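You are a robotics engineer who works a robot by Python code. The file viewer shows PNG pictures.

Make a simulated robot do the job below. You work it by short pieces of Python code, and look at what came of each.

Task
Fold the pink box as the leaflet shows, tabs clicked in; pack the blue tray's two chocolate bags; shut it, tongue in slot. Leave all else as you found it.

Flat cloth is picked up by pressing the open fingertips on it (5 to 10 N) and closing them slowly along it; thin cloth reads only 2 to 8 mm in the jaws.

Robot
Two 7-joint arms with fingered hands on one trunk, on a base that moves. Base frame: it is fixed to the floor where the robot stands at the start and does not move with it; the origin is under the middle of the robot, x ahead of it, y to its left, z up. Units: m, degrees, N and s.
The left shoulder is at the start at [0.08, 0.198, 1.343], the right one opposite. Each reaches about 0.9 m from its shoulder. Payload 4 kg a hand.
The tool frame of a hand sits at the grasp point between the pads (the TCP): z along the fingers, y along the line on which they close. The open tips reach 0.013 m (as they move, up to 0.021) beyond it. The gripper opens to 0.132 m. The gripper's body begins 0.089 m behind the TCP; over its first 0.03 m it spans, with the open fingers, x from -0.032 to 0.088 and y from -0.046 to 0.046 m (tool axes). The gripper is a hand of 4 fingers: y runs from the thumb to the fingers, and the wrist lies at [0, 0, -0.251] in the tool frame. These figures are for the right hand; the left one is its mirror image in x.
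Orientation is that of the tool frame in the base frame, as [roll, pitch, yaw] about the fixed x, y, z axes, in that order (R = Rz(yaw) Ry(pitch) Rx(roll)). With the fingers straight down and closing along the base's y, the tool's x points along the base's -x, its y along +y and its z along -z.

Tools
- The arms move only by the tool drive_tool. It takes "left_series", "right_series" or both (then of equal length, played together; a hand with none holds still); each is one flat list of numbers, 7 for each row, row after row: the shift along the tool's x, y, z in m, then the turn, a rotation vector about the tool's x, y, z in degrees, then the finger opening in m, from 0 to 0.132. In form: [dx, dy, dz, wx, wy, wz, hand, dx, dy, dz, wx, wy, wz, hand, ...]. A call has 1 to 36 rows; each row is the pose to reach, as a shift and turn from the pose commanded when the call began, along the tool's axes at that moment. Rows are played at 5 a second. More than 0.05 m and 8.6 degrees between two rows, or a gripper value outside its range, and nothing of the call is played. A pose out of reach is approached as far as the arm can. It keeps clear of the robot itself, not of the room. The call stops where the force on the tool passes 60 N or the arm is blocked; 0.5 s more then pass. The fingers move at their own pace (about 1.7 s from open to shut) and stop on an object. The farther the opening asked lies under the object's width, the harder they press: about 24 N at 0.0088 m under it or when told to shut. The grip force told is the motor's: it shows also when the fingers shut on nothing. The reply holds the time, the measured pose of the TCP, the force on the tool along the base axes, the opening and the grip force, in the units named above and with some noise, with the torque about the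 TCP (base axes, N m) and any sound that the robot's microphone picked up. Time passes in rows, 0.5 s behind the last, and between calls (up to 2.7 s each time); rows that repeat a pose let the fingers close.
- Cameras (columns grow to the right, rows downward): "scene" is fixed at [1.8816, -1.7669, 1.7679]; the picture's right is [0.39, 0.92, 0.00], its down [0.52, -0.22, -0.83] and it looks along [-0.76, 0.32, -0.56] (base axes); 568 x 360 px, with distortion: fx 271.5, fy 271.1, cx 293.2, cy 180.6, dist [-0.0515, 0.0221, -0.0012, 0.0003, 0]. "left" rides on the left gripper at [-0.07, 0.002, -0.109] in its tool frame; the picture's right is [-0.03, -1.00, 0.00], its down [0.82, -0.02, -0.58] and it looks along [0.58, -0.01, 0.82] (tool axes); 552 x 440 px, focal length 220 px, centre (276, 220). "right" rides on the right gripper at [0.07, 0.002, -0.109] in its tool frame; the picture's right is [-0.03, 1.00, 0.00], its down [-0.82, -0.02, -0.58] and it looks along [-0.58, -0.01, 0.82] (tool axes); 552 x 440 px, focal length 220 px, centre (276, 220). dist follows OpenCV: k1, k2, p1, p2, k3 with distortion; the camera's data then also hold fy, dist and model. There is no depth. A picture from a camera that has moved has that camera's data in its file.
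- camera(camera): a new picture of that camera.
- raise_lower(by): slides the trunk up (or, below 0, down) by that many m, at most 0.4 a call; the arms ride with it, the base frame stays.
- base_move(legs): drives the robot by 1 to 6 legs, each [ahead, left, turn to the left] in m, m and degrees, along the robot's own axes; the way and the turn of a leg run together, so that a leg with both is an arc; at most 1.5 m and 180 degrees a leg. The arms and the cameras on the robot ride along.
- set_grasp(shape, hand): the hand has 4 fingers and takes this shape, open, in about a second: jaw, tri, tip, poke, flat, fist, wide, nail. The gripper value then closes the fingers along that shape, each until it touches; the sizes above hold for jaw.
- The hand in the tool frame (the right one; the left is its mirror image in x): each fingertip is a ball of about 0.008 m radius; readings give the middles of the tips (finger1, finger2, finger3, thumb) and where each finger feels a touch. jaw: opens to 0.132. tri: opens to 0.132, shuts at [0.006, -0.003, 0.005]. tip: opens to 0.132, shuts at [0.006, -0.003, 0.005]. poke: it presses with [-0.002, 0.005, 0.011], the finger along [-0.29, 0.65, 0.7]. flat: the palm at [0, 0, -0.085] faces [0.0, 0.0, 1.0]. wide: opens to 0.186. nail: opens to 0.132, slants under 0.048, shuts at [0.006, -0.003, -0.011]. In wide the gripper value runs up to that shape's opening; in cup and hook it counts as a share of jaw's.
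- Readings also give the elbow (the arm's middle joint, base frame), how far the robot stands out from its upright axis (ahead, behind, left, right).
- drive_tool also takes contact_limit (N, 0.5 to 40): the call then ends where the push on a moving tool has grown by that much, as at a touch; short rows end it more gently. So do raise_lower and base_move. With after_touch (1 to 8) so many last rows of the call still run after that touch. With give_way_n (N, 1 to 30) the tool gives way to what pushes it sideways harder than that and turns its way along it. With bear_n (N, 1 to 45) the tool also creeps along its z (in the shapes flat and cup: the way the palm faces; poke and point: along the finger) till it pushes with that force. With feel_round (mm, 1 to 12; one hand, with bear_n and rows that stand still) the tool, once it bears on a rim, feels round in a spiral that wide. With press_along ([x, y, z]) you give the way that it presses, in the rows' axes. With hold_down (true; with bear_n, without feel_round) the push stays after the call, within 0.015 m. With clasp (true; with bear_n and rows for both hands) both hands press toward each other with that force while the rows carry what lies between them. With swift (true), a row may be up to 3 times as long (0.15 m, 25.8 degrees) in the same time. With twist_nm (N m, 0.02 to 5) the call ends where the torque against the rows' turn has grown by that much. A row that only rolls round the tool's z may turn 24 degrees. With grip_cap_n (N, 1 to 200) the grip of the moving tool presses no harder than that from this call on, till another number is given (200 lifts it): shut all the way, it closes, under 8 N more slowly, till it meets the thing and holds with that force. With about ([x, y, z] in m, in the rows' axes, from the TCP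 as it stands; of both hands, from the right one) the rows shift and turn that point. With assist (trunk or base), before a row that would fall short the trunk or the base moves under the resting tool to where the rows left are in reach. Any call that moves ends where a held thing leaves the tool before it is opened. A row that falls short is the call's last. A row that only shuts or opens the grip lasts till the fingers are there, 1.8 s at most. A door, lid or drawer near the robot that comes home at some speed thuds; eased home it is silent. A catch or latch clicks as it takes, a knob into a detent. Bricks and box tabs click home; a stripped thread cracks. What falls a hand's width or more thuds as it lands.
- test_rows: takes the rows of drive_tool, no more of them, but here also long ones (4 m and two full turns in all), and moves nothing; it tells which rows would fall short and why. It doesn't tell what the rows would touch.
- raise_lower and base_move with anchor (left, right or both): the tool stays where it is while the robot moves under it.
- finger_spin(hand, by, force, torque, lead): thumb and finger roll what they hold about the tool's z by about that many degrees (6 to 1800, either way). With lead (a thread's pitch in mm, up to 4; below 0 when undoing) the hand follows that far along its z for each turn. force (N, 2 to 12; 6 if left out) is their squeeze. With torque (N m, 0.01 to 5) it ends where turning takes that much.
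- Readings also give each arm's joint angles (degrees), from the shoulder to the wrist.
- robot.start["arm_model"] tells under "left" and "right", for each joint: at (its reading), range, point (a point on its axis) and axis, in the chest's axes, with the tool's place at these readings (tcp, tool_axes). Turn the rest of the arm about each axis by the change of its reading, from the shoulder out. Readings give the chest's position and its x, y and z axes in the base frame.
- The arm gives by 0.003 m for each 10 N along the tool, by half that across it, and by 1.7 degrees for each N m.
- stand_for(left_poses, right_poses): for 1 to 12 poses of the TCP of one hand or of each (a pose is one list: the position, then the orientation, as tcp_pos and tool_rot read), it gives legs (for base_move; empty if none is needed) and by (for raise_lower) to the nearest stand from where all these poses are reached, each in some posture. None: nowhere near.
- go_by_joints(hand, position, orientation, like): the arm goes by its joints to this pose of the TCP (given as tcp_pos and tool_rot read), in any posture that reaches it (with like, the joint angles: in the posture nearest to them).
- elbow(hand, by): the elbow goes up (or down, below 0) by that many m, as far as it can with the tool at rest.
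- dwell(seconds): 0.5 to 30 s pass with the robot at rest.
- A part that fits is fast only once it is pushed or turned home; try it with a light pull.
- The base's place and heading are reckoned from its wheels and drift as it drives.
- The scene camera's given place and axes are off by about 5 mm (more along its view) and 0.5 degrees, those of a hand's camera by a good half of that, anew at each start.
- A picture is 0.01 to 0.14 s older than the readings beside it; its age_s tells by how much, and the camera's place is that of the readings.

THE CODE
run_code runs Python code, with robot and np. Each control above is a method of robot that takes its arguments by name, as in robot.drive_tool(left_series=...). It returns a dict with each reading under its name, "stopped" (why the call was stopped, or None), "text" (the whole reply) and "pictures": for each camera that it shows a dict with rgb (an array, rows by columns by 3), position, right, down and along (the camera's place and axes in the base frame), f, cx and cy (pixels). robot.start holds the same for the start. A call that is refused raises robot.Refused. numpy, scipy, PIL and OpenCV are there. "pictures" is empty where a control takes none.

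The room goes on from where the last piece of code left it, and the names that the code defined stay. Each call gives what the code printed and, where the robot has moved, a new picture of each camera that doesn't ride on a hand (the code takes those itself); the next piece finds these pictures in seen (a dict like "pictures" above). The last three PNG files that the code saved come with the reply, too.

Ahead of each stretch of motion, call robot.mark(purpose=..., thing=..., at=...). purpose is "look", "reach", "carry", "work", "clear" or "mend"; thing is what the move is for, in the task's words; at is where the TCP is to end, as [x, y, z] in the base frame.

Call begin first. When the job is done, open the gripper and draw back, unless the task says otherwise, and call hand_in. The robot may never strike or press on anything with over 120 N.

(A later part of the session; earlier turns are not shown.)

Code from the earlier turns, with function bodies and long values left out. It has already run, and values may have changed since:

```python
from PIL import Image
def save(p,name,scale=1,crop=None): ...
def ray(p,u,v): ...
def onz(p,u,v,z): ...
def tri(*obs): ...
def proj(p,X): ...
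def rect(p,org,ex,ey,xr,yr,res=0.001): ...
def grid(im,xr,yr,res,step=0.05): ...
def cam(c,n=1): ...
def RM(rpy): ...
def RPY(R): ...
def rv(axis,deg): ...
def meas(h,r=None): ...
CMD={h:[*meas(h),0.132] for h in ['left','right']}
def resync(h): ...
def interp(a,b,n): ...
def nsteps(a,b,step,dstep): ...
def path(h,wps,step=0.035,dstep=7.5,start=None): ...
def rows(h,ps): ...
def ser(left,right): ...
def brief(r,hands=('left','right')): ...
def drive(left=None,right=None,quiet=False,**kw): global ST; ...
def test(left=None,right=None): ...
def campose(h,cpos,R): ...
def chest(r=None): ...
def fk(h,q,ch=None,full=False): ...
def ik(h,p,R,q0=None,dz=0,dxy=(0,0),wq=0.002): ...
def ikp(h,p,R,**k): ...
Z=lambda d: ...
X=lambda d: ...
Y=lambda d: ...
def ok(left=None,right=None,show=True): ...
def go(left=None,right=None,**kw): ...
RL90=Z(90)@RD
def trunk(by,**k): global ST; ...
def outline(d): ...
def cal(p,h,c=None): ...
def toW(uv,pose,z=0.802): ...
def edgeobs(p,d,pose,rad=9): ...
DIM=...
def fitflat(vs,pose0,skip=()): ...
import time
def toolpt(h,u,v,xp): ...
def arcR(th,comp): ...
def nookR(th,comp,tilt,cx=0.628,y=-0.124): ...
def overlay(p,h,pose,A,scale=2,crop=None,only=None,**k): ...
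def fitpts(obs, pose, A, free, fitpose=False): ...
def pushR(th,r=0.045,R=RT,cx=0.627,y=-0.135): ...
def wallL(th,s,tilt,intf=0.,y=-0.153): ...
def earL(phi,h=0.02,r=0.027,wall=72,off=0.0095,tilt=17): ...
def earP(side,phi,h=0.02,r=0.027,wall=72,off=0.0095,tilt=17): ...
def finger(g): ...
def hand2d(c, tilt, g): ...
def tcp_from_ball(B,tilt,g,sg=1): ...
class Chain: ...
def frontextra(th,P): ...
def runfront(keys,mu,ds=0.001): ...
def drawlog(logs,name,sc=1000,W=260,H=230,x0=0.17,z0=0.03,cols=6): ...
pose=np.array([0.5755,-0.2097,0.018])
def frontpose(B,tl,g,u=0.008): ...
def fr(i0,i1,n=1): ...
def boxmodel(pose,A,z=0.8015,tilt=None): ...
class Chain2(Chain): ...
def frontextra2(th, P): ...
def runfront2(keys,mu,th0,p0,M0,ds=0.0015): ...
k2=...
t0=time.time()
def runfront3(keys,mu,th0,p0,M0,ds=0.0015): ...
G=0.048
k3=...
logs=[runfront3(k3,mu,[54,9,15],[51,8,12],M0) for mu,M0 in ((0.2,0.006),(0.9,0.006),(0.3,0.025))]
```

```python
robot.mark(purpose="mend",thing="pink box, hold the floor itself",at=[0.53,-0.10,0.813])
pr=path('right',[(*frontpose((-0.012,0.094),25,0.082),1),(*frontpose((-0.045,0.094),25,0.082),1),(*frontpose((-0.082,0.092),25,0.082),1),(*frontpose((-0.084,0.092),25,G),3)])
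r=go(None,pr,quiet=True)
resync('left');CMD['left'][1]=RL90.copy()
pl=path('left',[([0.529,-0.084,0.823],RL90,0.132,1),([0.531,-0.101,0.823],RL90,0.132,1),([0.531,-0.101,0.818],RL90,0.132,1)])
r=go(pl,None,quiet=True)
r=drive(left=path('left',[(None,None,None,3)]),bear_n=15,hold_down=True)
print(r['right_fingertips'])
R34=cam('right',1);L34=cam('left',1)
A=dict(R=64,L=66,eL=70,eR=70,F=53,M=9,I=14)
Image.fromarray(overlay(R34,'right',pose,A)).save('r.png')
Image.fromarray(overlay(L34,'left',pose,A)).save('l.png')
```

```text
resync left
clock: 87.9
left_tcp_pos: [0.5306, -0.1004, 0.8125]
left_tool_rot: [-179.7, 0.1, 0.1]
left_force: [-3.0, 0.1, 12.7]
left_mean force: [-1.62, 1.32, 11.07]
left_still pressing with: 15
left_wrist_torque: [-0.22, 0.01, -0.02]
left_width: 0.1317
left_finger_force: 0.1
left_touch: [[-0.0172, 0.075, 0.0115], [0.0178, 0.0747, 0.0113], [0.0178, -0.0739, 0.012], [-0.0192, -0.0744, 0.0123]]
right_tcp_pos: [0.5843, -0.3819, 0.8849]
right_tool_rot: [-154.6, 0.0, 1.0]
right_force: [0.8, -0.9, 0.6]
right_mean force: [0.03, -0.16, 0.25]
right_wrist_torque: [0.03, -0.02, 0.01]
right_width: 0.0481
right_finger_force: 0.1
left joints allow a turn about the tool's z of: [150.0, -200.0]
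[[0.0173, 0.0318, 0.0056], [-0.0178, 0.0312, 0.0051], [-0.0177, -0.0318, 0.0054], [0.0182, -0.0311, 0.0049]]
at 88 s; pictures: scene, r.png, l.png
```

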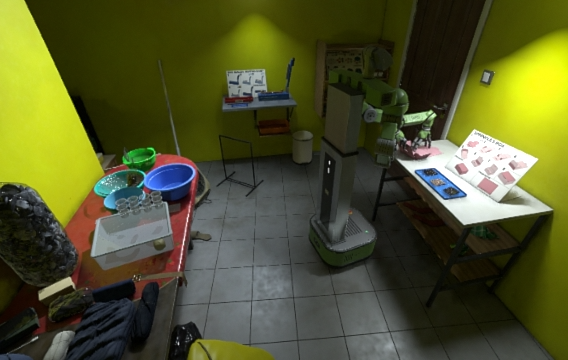

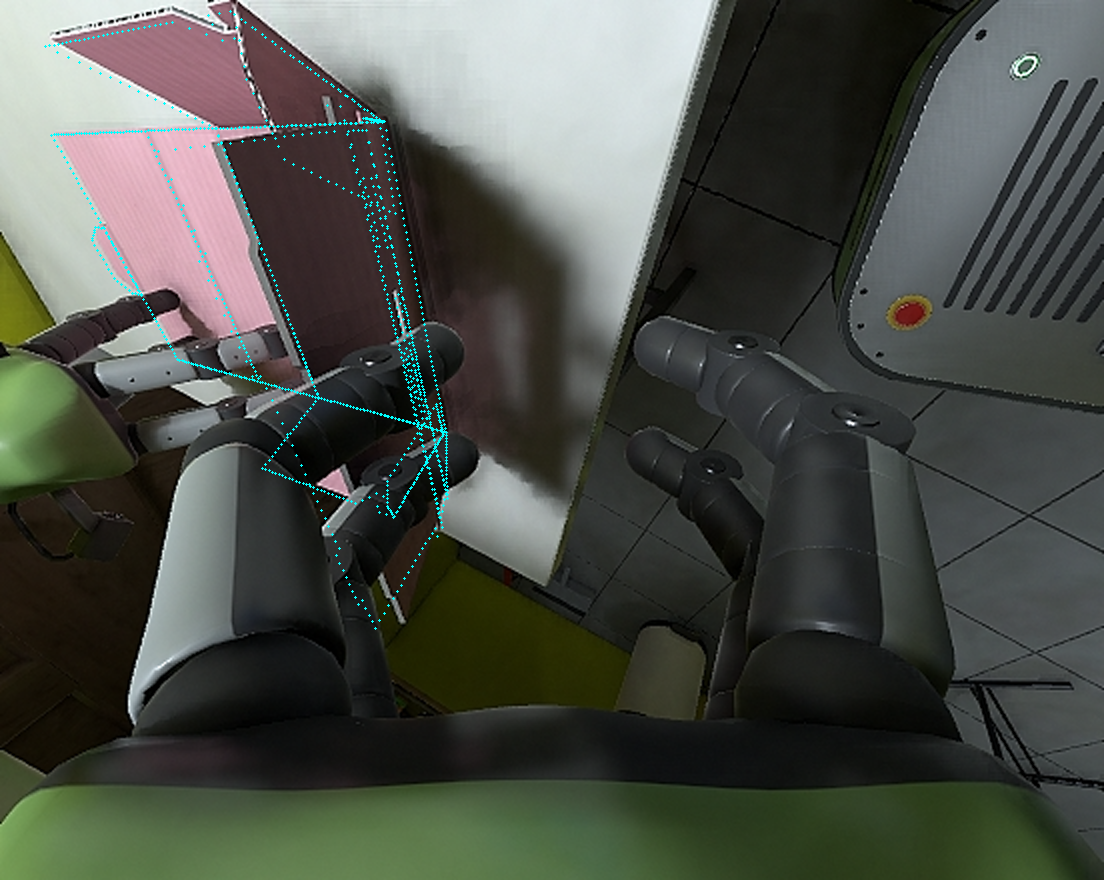

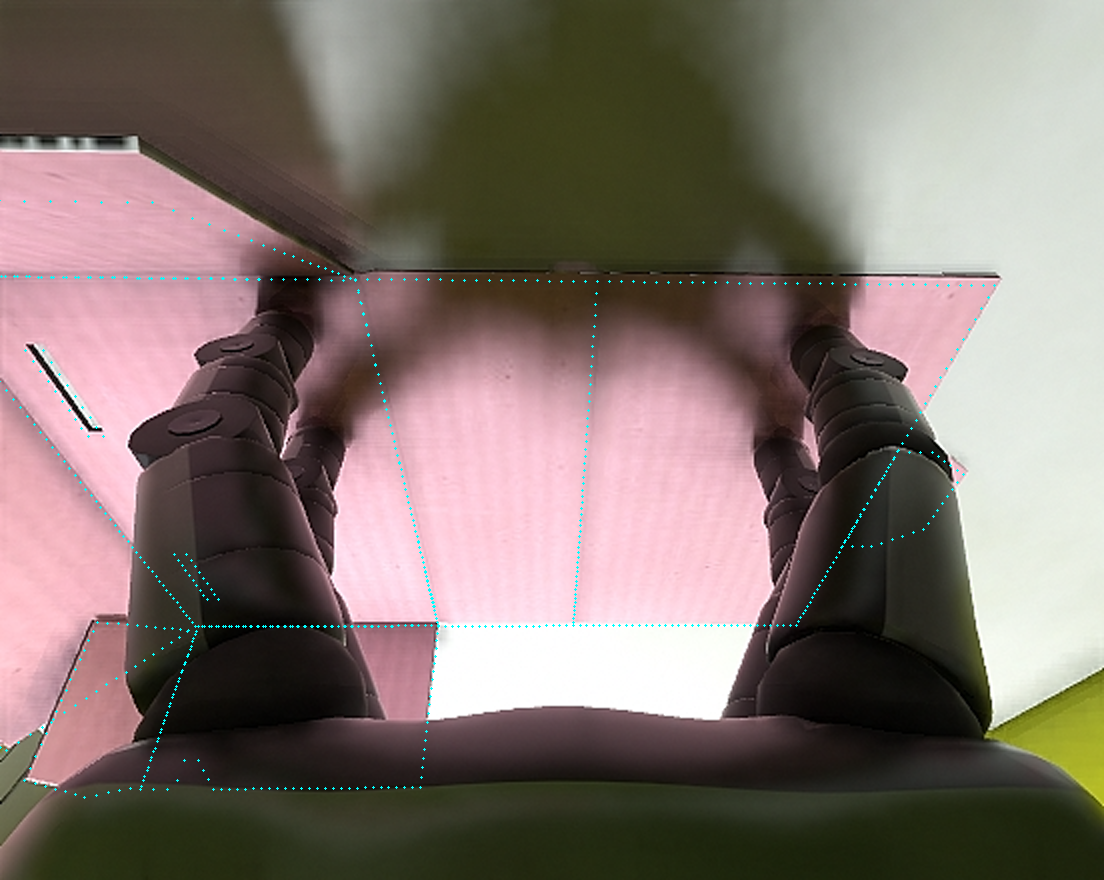

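```python
print(fitpts([(R34,'right','R',1,54,37),(R34,'right','R',2,174,10)],pose,dict(R=62),['R']))
print(fitpts([(L34,'left','L',1,137,144)],pose,dict(L=62),['L']))
CXR=toW([DIM['W']/2,0.01],pose)[0];print(CXR)
RT=Z(1)@Y(12)@RL90
def wR(u,z): return np.array([CXR[0]+u,CXR[1]-0.005,0.801+z])-RT@np.array([-0.018,0,0.005])
robot.mark(purpose="mend",thing="pink box, right side wall",at=list(wR(0.004,0.046)))
p=CMD['right'][0].copy();Rc=CMD['right'][1].copy()
pr=path('right',[(p+[0.02,-0.012,0],Rc,G,1),([0.70,-0.375,0.885],Z(1)@X(14)@Y(5)@RL90,G,3),([0.728,-0.29,0.865],Z(1)@X(4)@Y(10)@RL90,G,2),(wR(0.050,0.040),RT,G,2),(wR(0.034,0.040),RT,G,1),(wR(0.016,0.044),RT,G,1),(wR(0.002,0.047),RT,G,1),(wR(0.002,0.047),RT,G,1),(wR(0.02,0.046),RT,G,1),(wR(0.042,0.048),RT,G,1)])
r=go(None,pr)
R35=cam('right',1);L35=cam('left',1)
A=dict(R=72,L=60,eL=75,eR=75,F=53,M=9,I=14)
Image.fromarray(overlay(R35,'right',pose,A)).save('r.png')
Image.fromarray(overlay(L35,'left',pose,A)).save('l.png')
```

```text
({'R': np.float64(60.9)}, array([ 0.5755, -0.2097,  0.018 ]), array([-4.4, -0.3, -0.9,  0.1]))
({'L': np.float64(59.5)}, array([ 0.5755, -0.2097,  0.018 ]), array([ 4.1, -0.3]))
[ 0.6551 -0.1983  0.802 ]
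clock: 91.2
left_tcp_pos: [0.5307, -0.1003, 0.8124]
left_tool_rot: [-179.9, 0.2, -0.1]
left_force: [-2.1, -1.1, 14.5]
left_still pressing with: 15
left_wrist_torque: [-0.28, 0.05, -0.14]
left_width: 0.1311
left_finger_force: 0.1
left_touch: [[-0.0184, 0.0763, 0.0108], [0.0187, 0.0747, 0.0113], [0.0184, -0.0737, 0.0114], [-0.0182, -0.0759, 0.0106]]
right_tcp_pos: [0.7162, -0.204, 0.8488]
right_tool_rot: [-179.6, 12.0, 1.1]
right_force: [0.5, -0.1, 0.6]
right_wrist_torque: [0.0, 0.03, 0.0]
right_width: 0.0481
right_finger_force: 0.0
right joints allow a turn about the tool's z of: [240.0, -130.0]
at 91 s; pictures: scene, r.png, l.png
```

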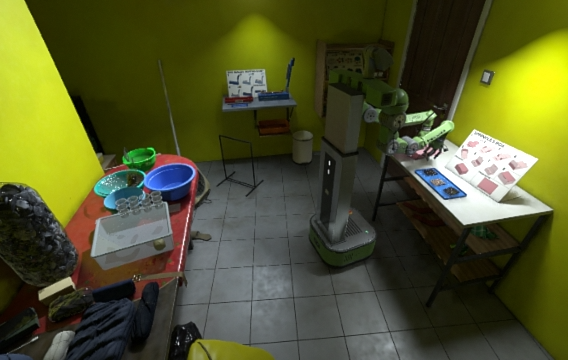

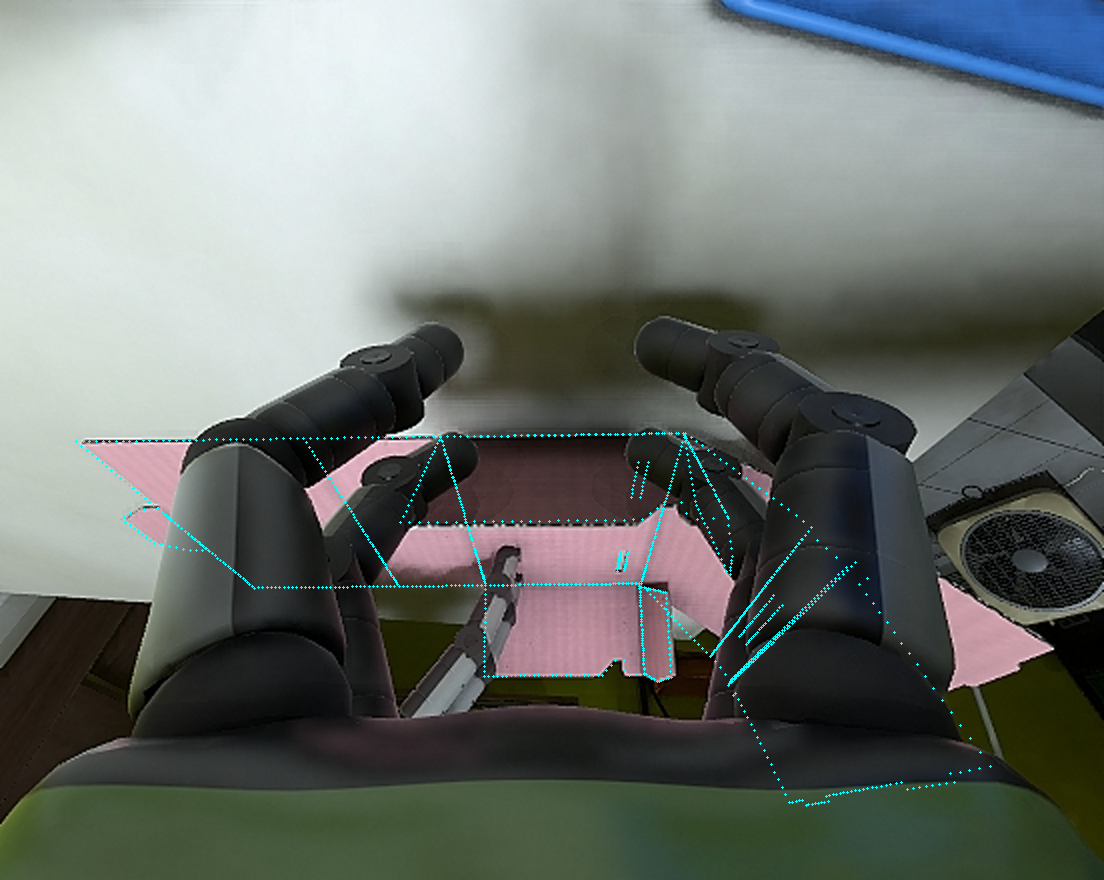

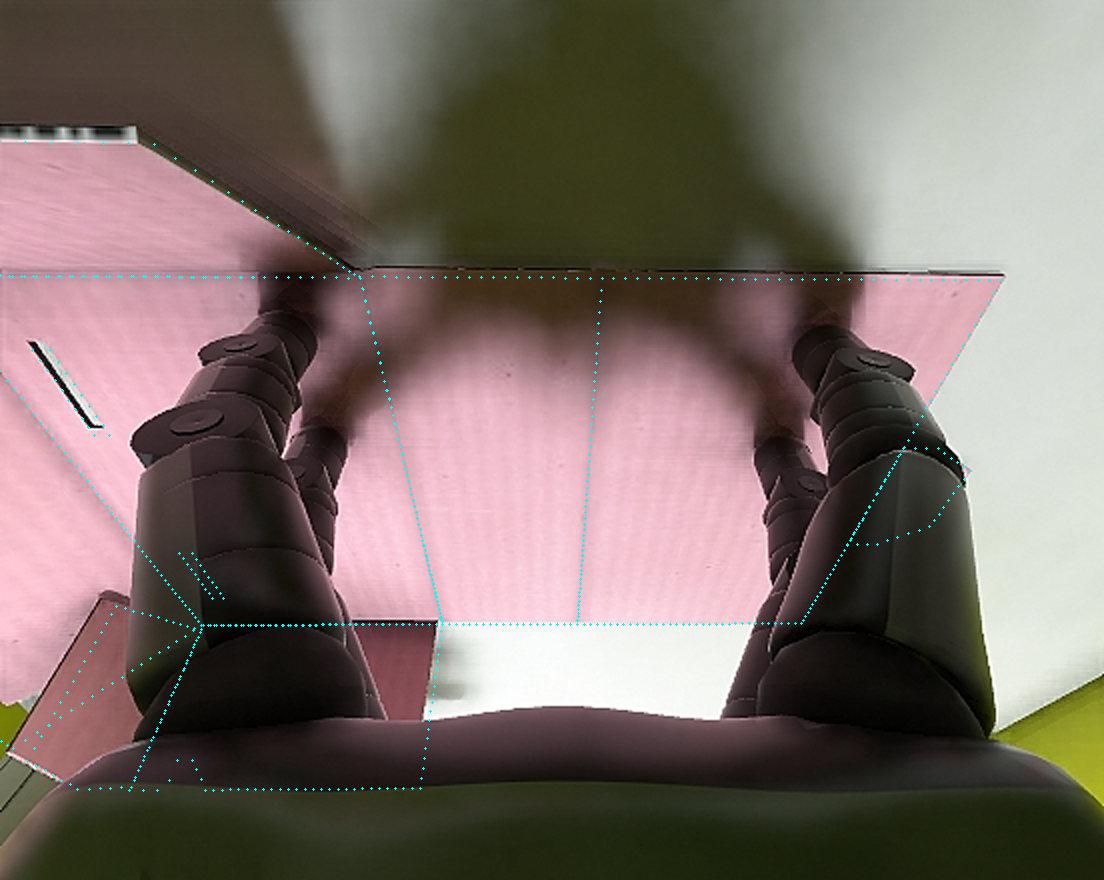

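```python
a,_,res=fitpts([(R35,'right','I',3,1053,650)],pose,dict(A,F=40,M=9,I=10),['F','I']);print(a,res)
a2,_,res=fitpts([(R35,'right','I',12,1053,650)],pose,dict(A,F=40,M=9,I=10),['F','I']);print(a2,res)
S2=cam('scene',4)
save(S2,'s.png',12,(385,120,455,180))
Image.fromarray(np.hstack([overlay(R35,'right',pose,x,scale=3,crop=(300,180,552,400)) for x in (a,a2)])).save('r.png')
for x in (a,a2): print(boxmodel(pose,x)['I'][3]-[0,-0.2662,0.801])
```

```text
{'R': 72, 'L': 60, 'eL': 75, 'eR': 75, 'F': np.float64(31.4), 'M': 9, 'I': np.float64(15.1)} [-0. -0.]
{'R': 72, 'L': 60, 'eL': 75, 'eR': 75, 'F': np.float64(20.8), 'M': 9, 'I': np.float64(-7.1)} [-97.3   4.5]
[ 0.6523 -0.0999  0.0942]
[ 0.6528 -0.1283  0.0547]
at 91 s; pictures: s.png, r.png
```

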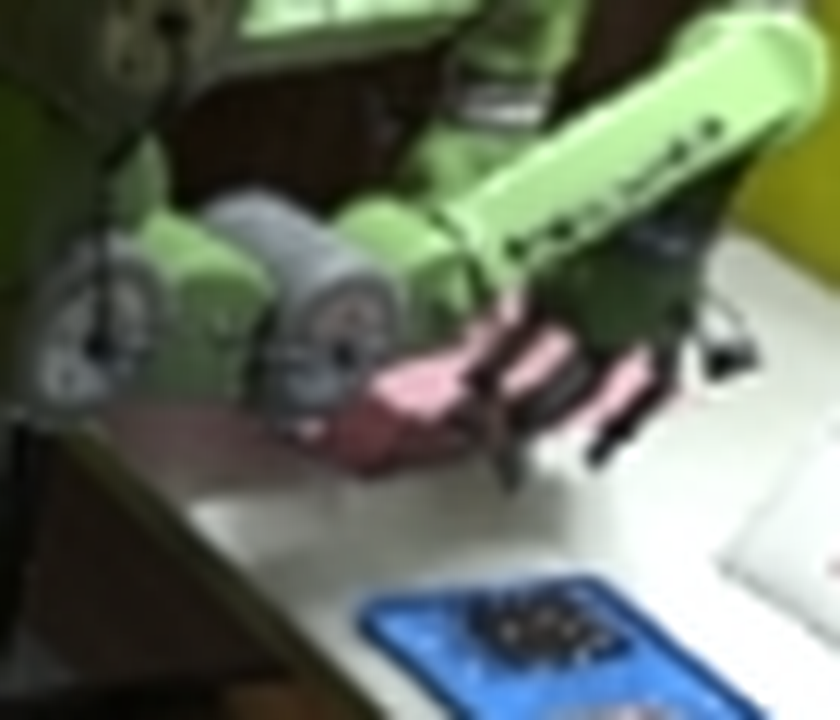

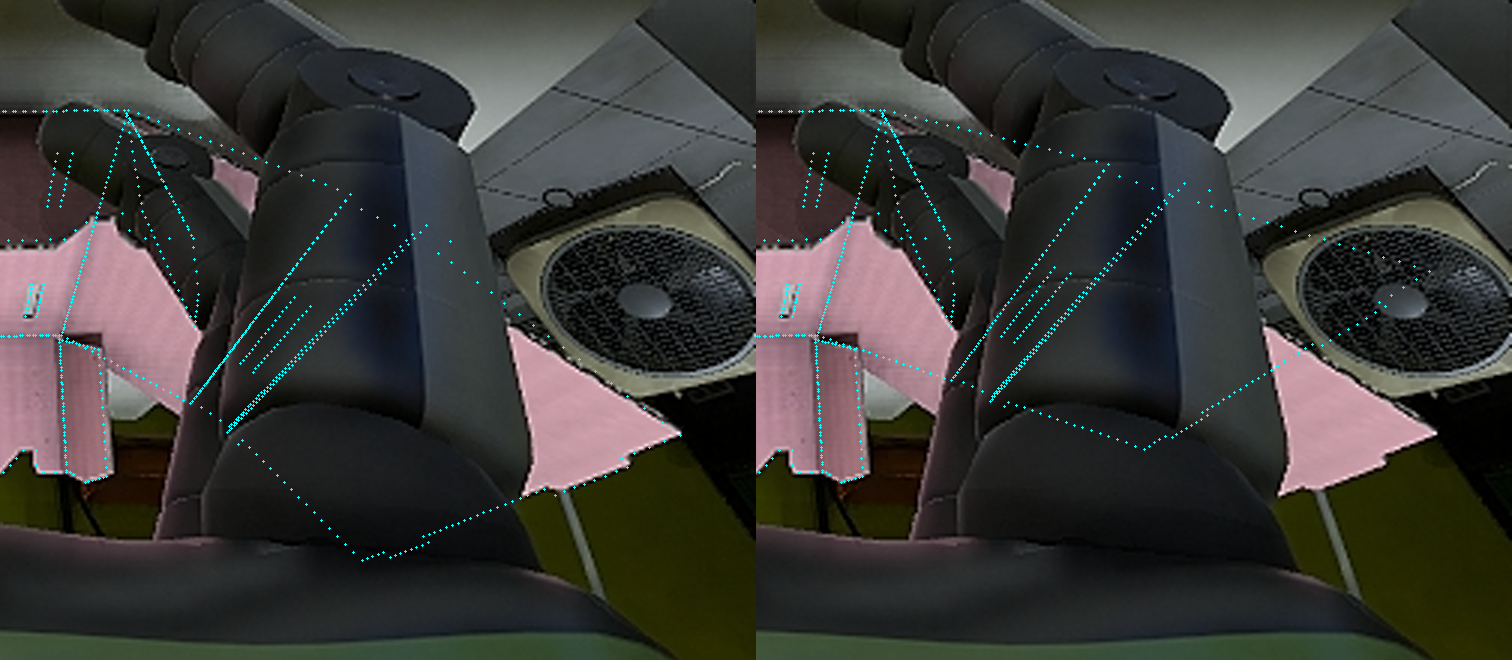

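```python
k3=[((-0.128,0.068),25,G),((-0.104,0.078),25,G),((-0.076,0.096),25,G),((-0.046,0.109),25,G),((-0.020,0.113),25,G),((0.000,0.108),26,G),((0.016,0.098),28,G),((0.030,0.085),30,G),((0.042,0.072),27,G),((0.050,0.060),18,G),((0.053,0.048),8,G),((0.053,0.037),0,G)]
logs=[runfront3(k3,mu,[35,9,15],[35,5,8],M0) for mu,M0 in ((0.2,0.01),(0.9,0.025),(0.25,0.035))]
drawlog(logs,'a.png',x0=0.15,W=260)
```

```text
at 91 s; pictures: a.png
```

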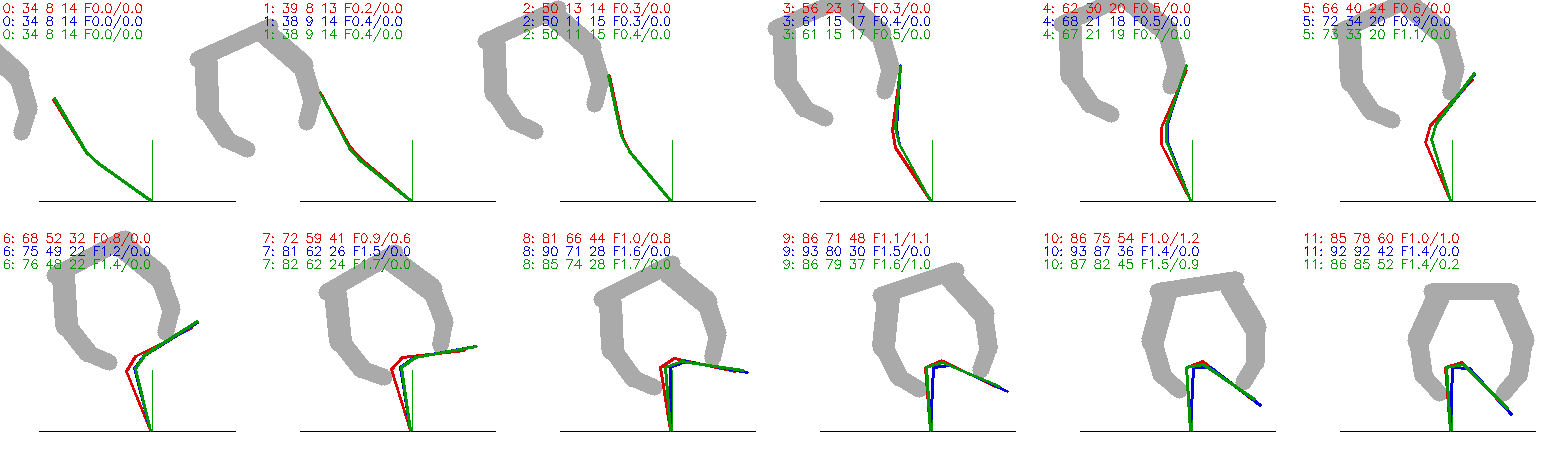

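```python
keys=k3
p0_,R0_,_=frontpose(*keys[0])
robot.mark(purpose="reach",thing="pink box, front flap",at=list(p0_))
pr=path('right',[([0.722,-0.30,0.86],Z(1)@X(8)@Y(9)@RL90,G,2),([0.712,-0.40,0.862],Z(1)@X(18)@Y(5)@RL90,G,3),([0.67,-0.432,0.86],Z(1)@X(23)@Y(2)@RL90,G,2),(p0_,R0_,G,2)])
r=go(None,pr,quiet=True)
robot.mark(purpose="work",thing="pink box, roll the front wall",at=list(frontpose((0.026,0.027),-4,0.019)[0]))
r=go(None,fr(1,7))
R36=cam('right',1);L36=cam('left',1)
A=dict(R=70,L=60,eL=85,eR=85,F=80,M=62,I=26)
Image.fromarray(overlay(R36,'right',pose,A)).save('r.png');save(R36,'r0.png',2)
Image.fromarray(overlay(L36,'left',pose,A)).save('l.png')
```

```text
clock: 96.2
left_tcp_pos: [0.5307, -0.1007, 0.8129]
left_tool_rot: [179.9, -0.1, 0.0]
left_force: [-0.3, 0.6, 16.8]
left_still pressing with: 15
left_wrist_torque: [-0.19, -0.08, -0.04]
left_width: 0.132
left_finger_force: 0.0
left_touch: [[-0.0177, 0.0732, 0.0123], [0.0178, 0.0741, 0.012], [0.0177, -0.0744, 0.0116], [-0.0184, -0.0745, 0.0114]]
right_tcp_pos: [0.5825, -0.2664, 0.8751]
right_tool_rot: [-149.7, -0.2, 1.0]
right_force: [-0.5, -1.2, 2.0]
right_wrist_torque: [0.06, -0.03, 0.0]
right_width: 0.0485
right_finger_force: 0.0
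right_touch: [-, -, -, [0.0191, -0.0353, 0.0147]]
right joints allow a turn about the tool's z of: [180.0, -130.0]
at 96 s; pictures: scene, r.png, r0.png, l.png
```

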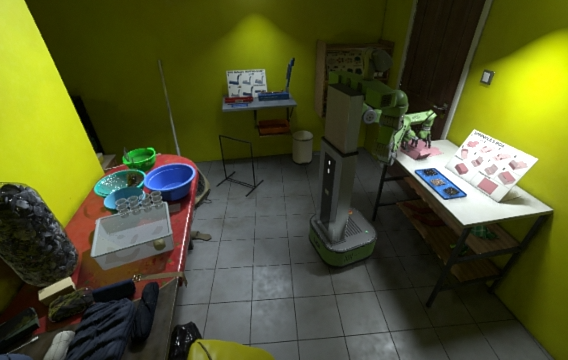

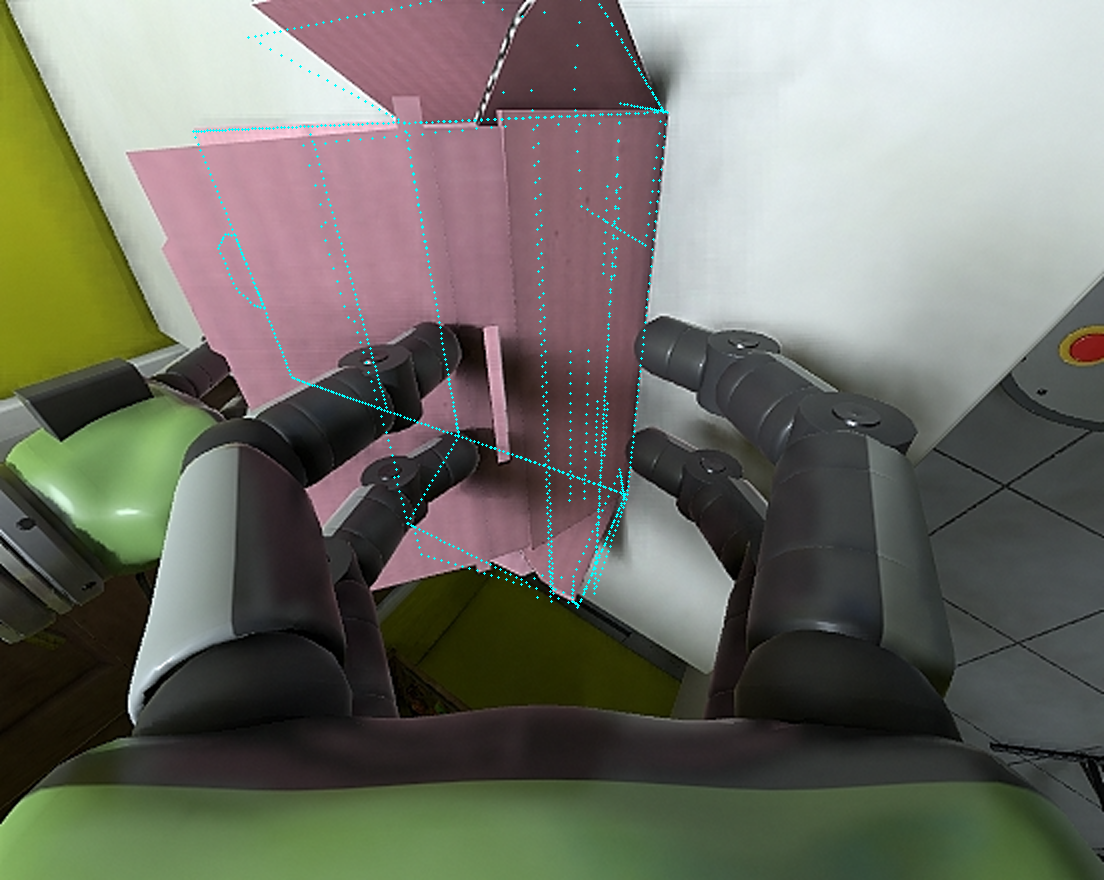

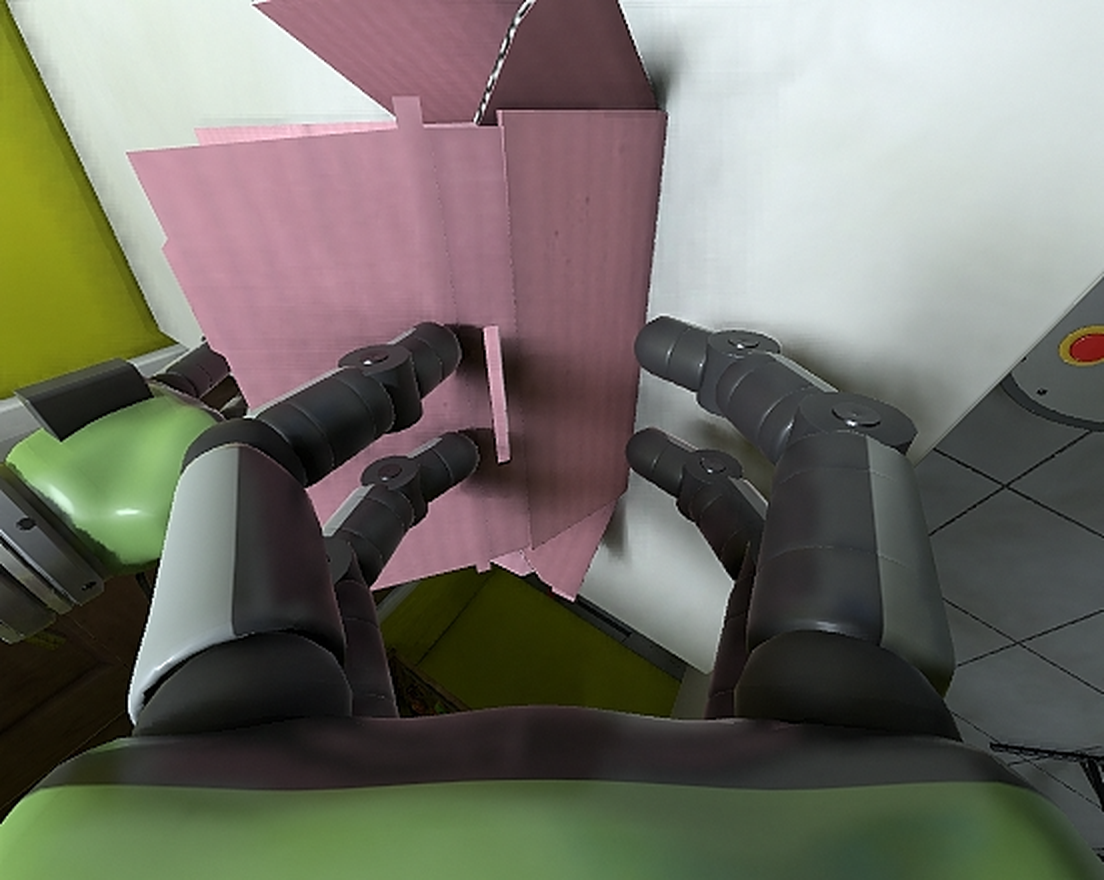

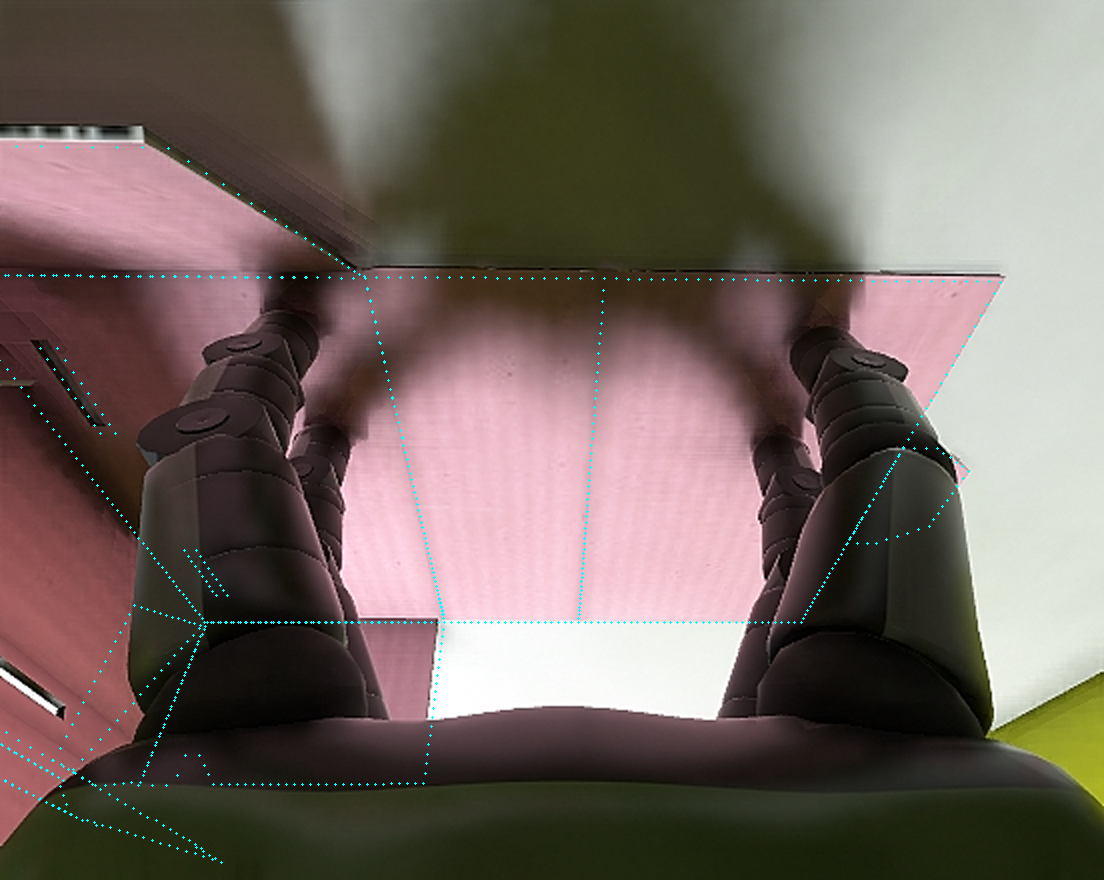

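```python
obs=[(R36,'right','F',1,666,112),(R36,'right','F',0,627,489),(R36,'right','F',2,499,110),(R36,'right','F',3,533,548),(R36,'right','I',0,419,97),(R36,'right','I',1,393,97),(R36,'right','I',14,478,571),(R36,'right','I',3,127,153),(R36,'right','R',1,253,2),(R36,'right','eL',1,573,601),(R36,'right','slot',1,498,326),(R36,'right','slot',2,485,327)]
A2,pz,res=fitpts(obs,pose,dict(A,F=100,M=35,I=10,P=1,eL=95,eR=95),['P','F','M','I','R','L']);print(A2,res)
Image.fromarray(overlay(R36,'right',pose,A2)).save('r.png')
```

```text
{'R': np.float64(61.7), 'L': np.float64(69.1), 'eL': 95, 'eR': 95, 'F': np.float64(112.3), 'M': np.float64(17.3), 'I': np.float64(0.3), 'P': np.float64(-0.8)} [ 1.1 -0.1  0.6  1.8 -0.3  0.4 -1.2  2.2  1.   1.1  0.4  1.1  0.5  0.4 -0.  -1.4 -1.2 -0.1  2.3 -1.1 -0.2 -0.6 -1.6  0.1]
at 96 s; pictures: r.png
```

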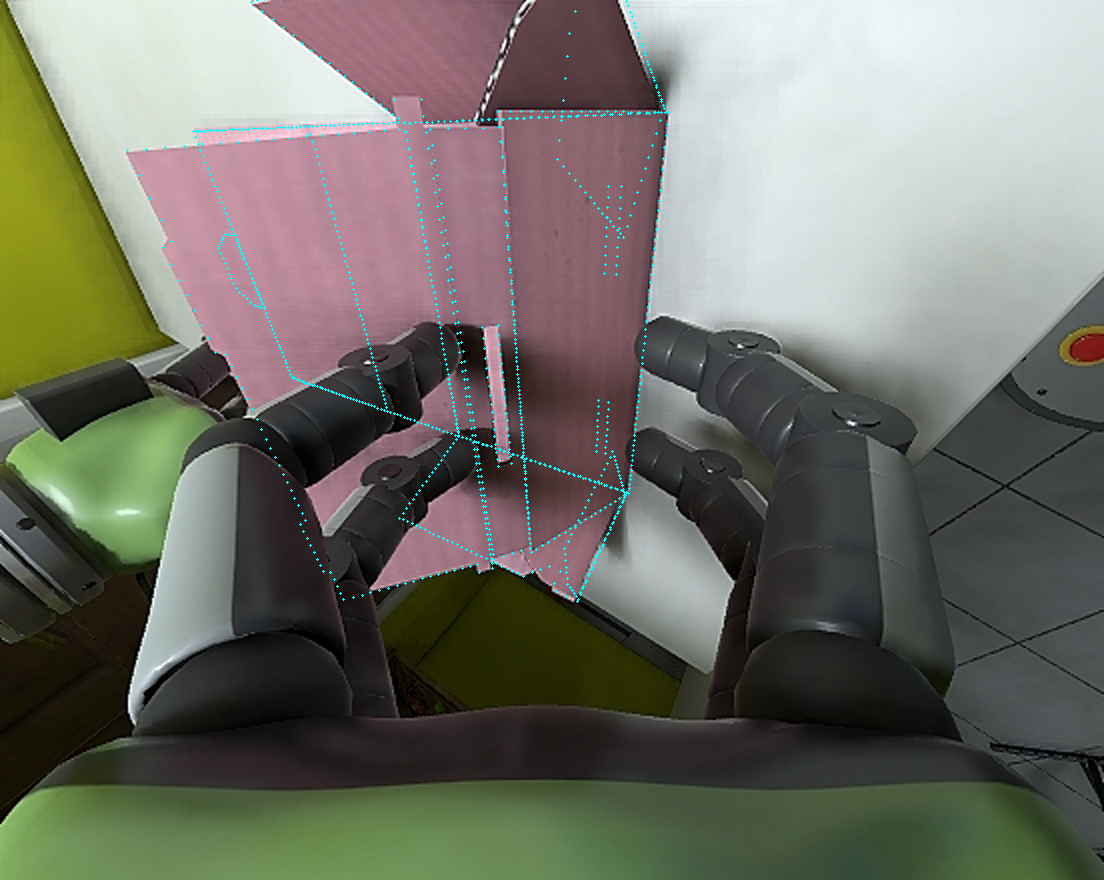

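```python
G=0.058
def fp(ks,u=0.028,n=1,start=None): return path('right',[(*frontpose(*k[:3],u=k[3] if len(k)>3 else u),n) for k in ks],start=start)
ks=[((0.014,0.096),29,0.054,0.011),((0.002,0.112),27,G,0.018),((0.002,0.124),25,G,0.025),((0.016,0.126),25,G),((0.034,0.119),25,G),((0.048,0.106),25,G),((0.057,0.090),24,G)]
r=go(None,fp(ks))
R37=cam('right',1);L37=cam('left',1)
A=dict(R=60,L=60,eL=90,eR=90,F=90,M=60,I=15)
Image.fromarray(overlay(R37,'right',pose,A)).save('r.png');save(R37,'r0.png',2)
```

```text
clock: 98.1
left_tcp_pos: [0.5308, -0.1006, 0.8126]
left_tool_rot: [180.0, 0.1, 0.0]
left_force: [-1.7, -0.2, 14.5]
left_still pressing with: 15
left_wrist_torque: [-0.23, 0.04, -0.1]
left_width: 0.1312
left_finger_force: 0.1
left_touch: [[-0.0184, 0.0766, 0.011], [0.0185, 0.075, 0.0114], [0.0186, -0.0742, 0.0115], [-0.0191, -0.0738, 0.0109]]
right_tcp_pos: [0.6027, -0.2454, 0.8814]
right_tool_rot: [-155.7, 0.0, 1.1]
right_force: [-1.1, -0.1, 1.9]
right_wrist_torque: [0.04, -0.04, 0.06]
right_width: 0.0587
right_finger_force: 0.0
right_touch: [-, -, -, [0.02, -0.0409, 0.0135]]
right joints allow a turn about the tool's z of: [220.0, -160.0]
at 98 s; pictures: scene, r.png, r0.png
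```

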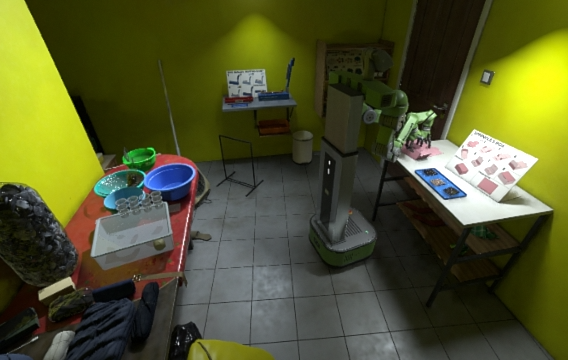

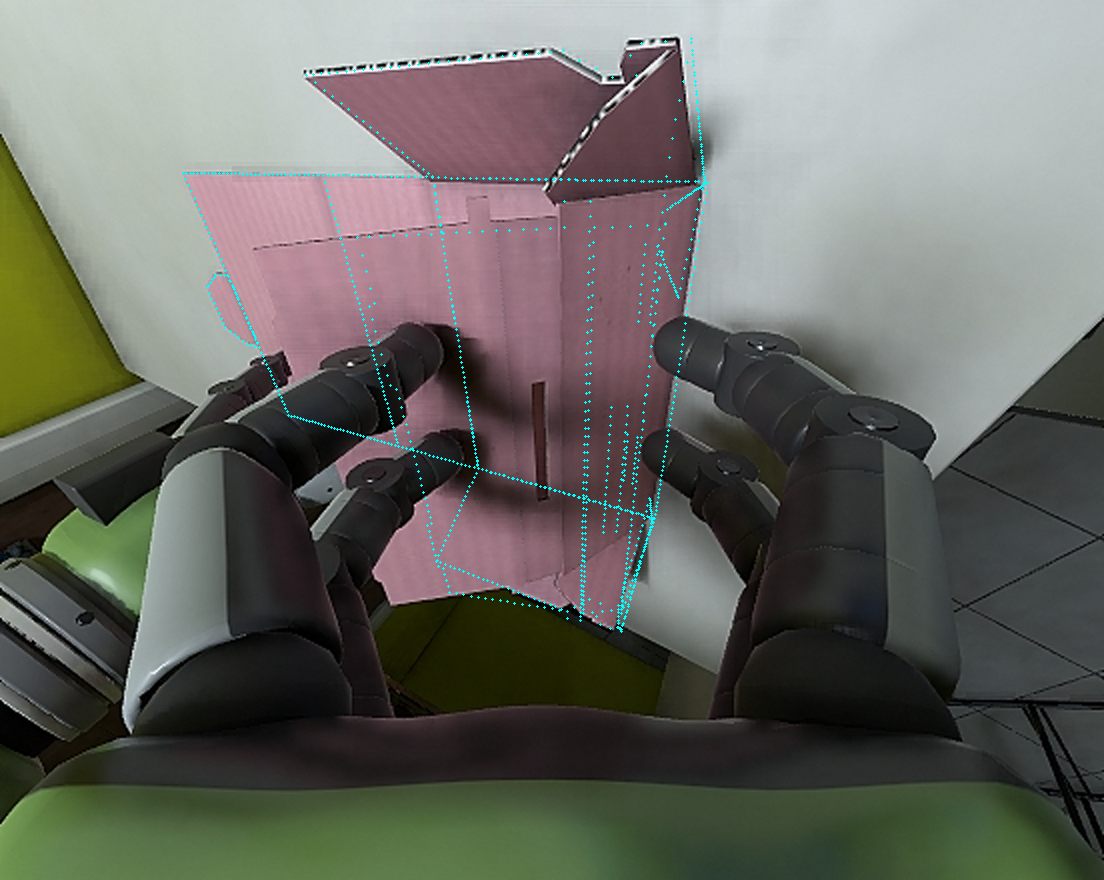

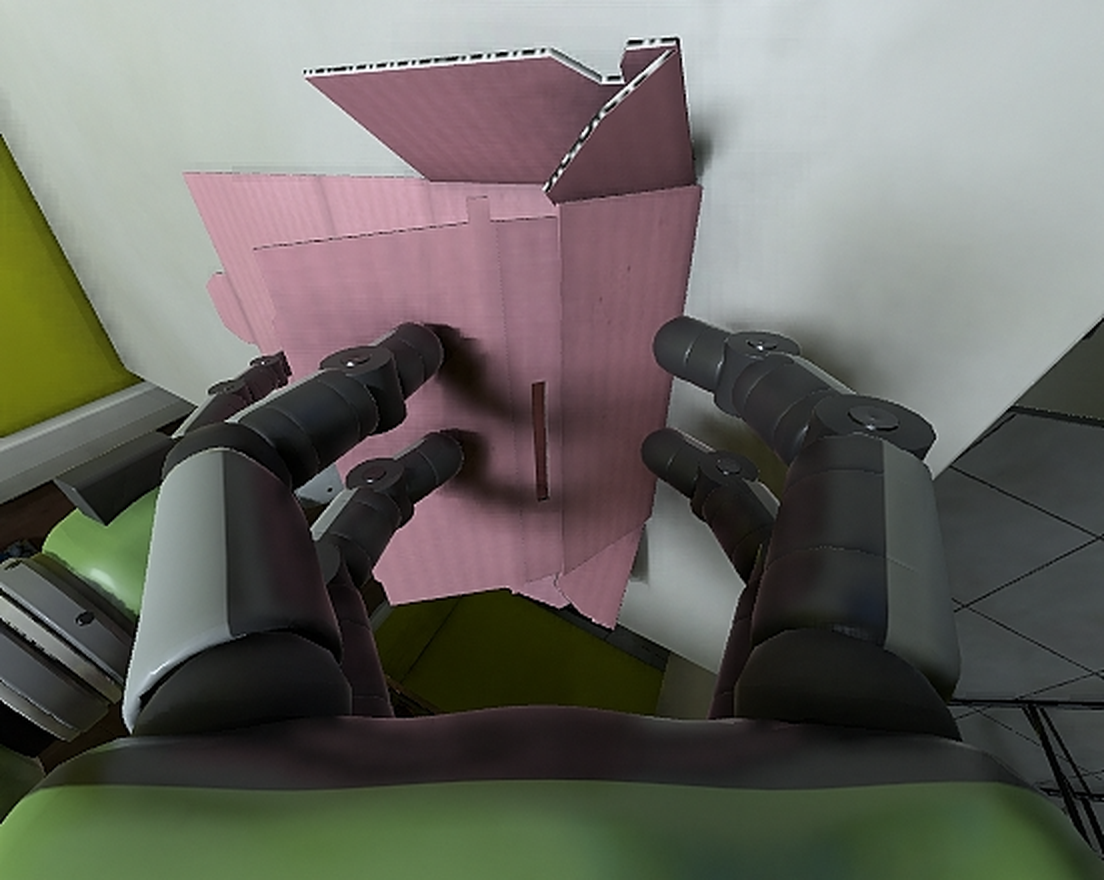

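```python
r=robot.dwell(seconds=1.5);ST=r;brief(r,('right',));print(r['right_fingertips'])
R38=cam('right',4)
obs=[(R37,'right','F',1,701,186),(R37,'right','F',0,647,520),(R37,'right','F',2,557,205),(R37,'right','F',3,563,574),(R37,'right','I',0,487,197),(R37,'right','I',1,467,199),(R37,'right','I',3,253,249),(R37,'right','I',12,391,605),(R37,'right','R',1,306,73),(R37,'right','R',7,678,41),(R37,'right','eR',3,546,190),(R37,'right','eL',1,613,629),(R37,'right','slot',1,544,381),(R37,'right','slot',2,532,382)]
A2,pz,res=fitpts(obs,pose,dict(A,F=118,M=25,I=5,P=1,eL=120,eR=120),['P','F','M','I','R','L','eR']);print(A2,res)
Image.fromarray(overlay(R38,'right',pose,A2)).save('r.png')
save(cam('left',3),'l.png',2)
```

```text
clock: 102.0
right_tcp_pos: [0.6027, -0.2457, 0.8806]
right_tool_rot: [-155.7, 0.0, 1.1]
right_force: [0.4, -0.7, 0.9]
right_mean force: [0.03, -0.47, 0.89]
right_wrist_torque: [0.0, 0.03, 0.0]
right_width: 0.0584
right_finger_force: 0.0
right_touch: [-, -, -, [0.018, -0.0405, 0.0131]]
[[0.0184, 0.0365, 0.0056], [-0.0185, 0.0368, 0.0051], [-0.0183, -0.0376, 0.0047], [0.0192, -0.037, 0.0044]]
{'R': np.float64(60.5), 'L': np.float64(71.5), 'eL': 120, 'eR': np.float64(138.6), 'F': np.float64(118.1), 'M': np.float64(10.0), 'I': np.float64(18.7), 'P': np.float64(1.2)} [ 2.5 -1.8  3.2  0.6 -1.1 -1.8 -0.8  3.1  1.3 -0.  -0.9 -0.5 -1.5 -2.4  0.2 -0.2 -1.7  2.   2.3 -0.4  1.2 -0.7  1.3 -0.2 -0.1  0.9 -1.   2.2]
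at 104 s; pictures: scene, r.png, l.png
```

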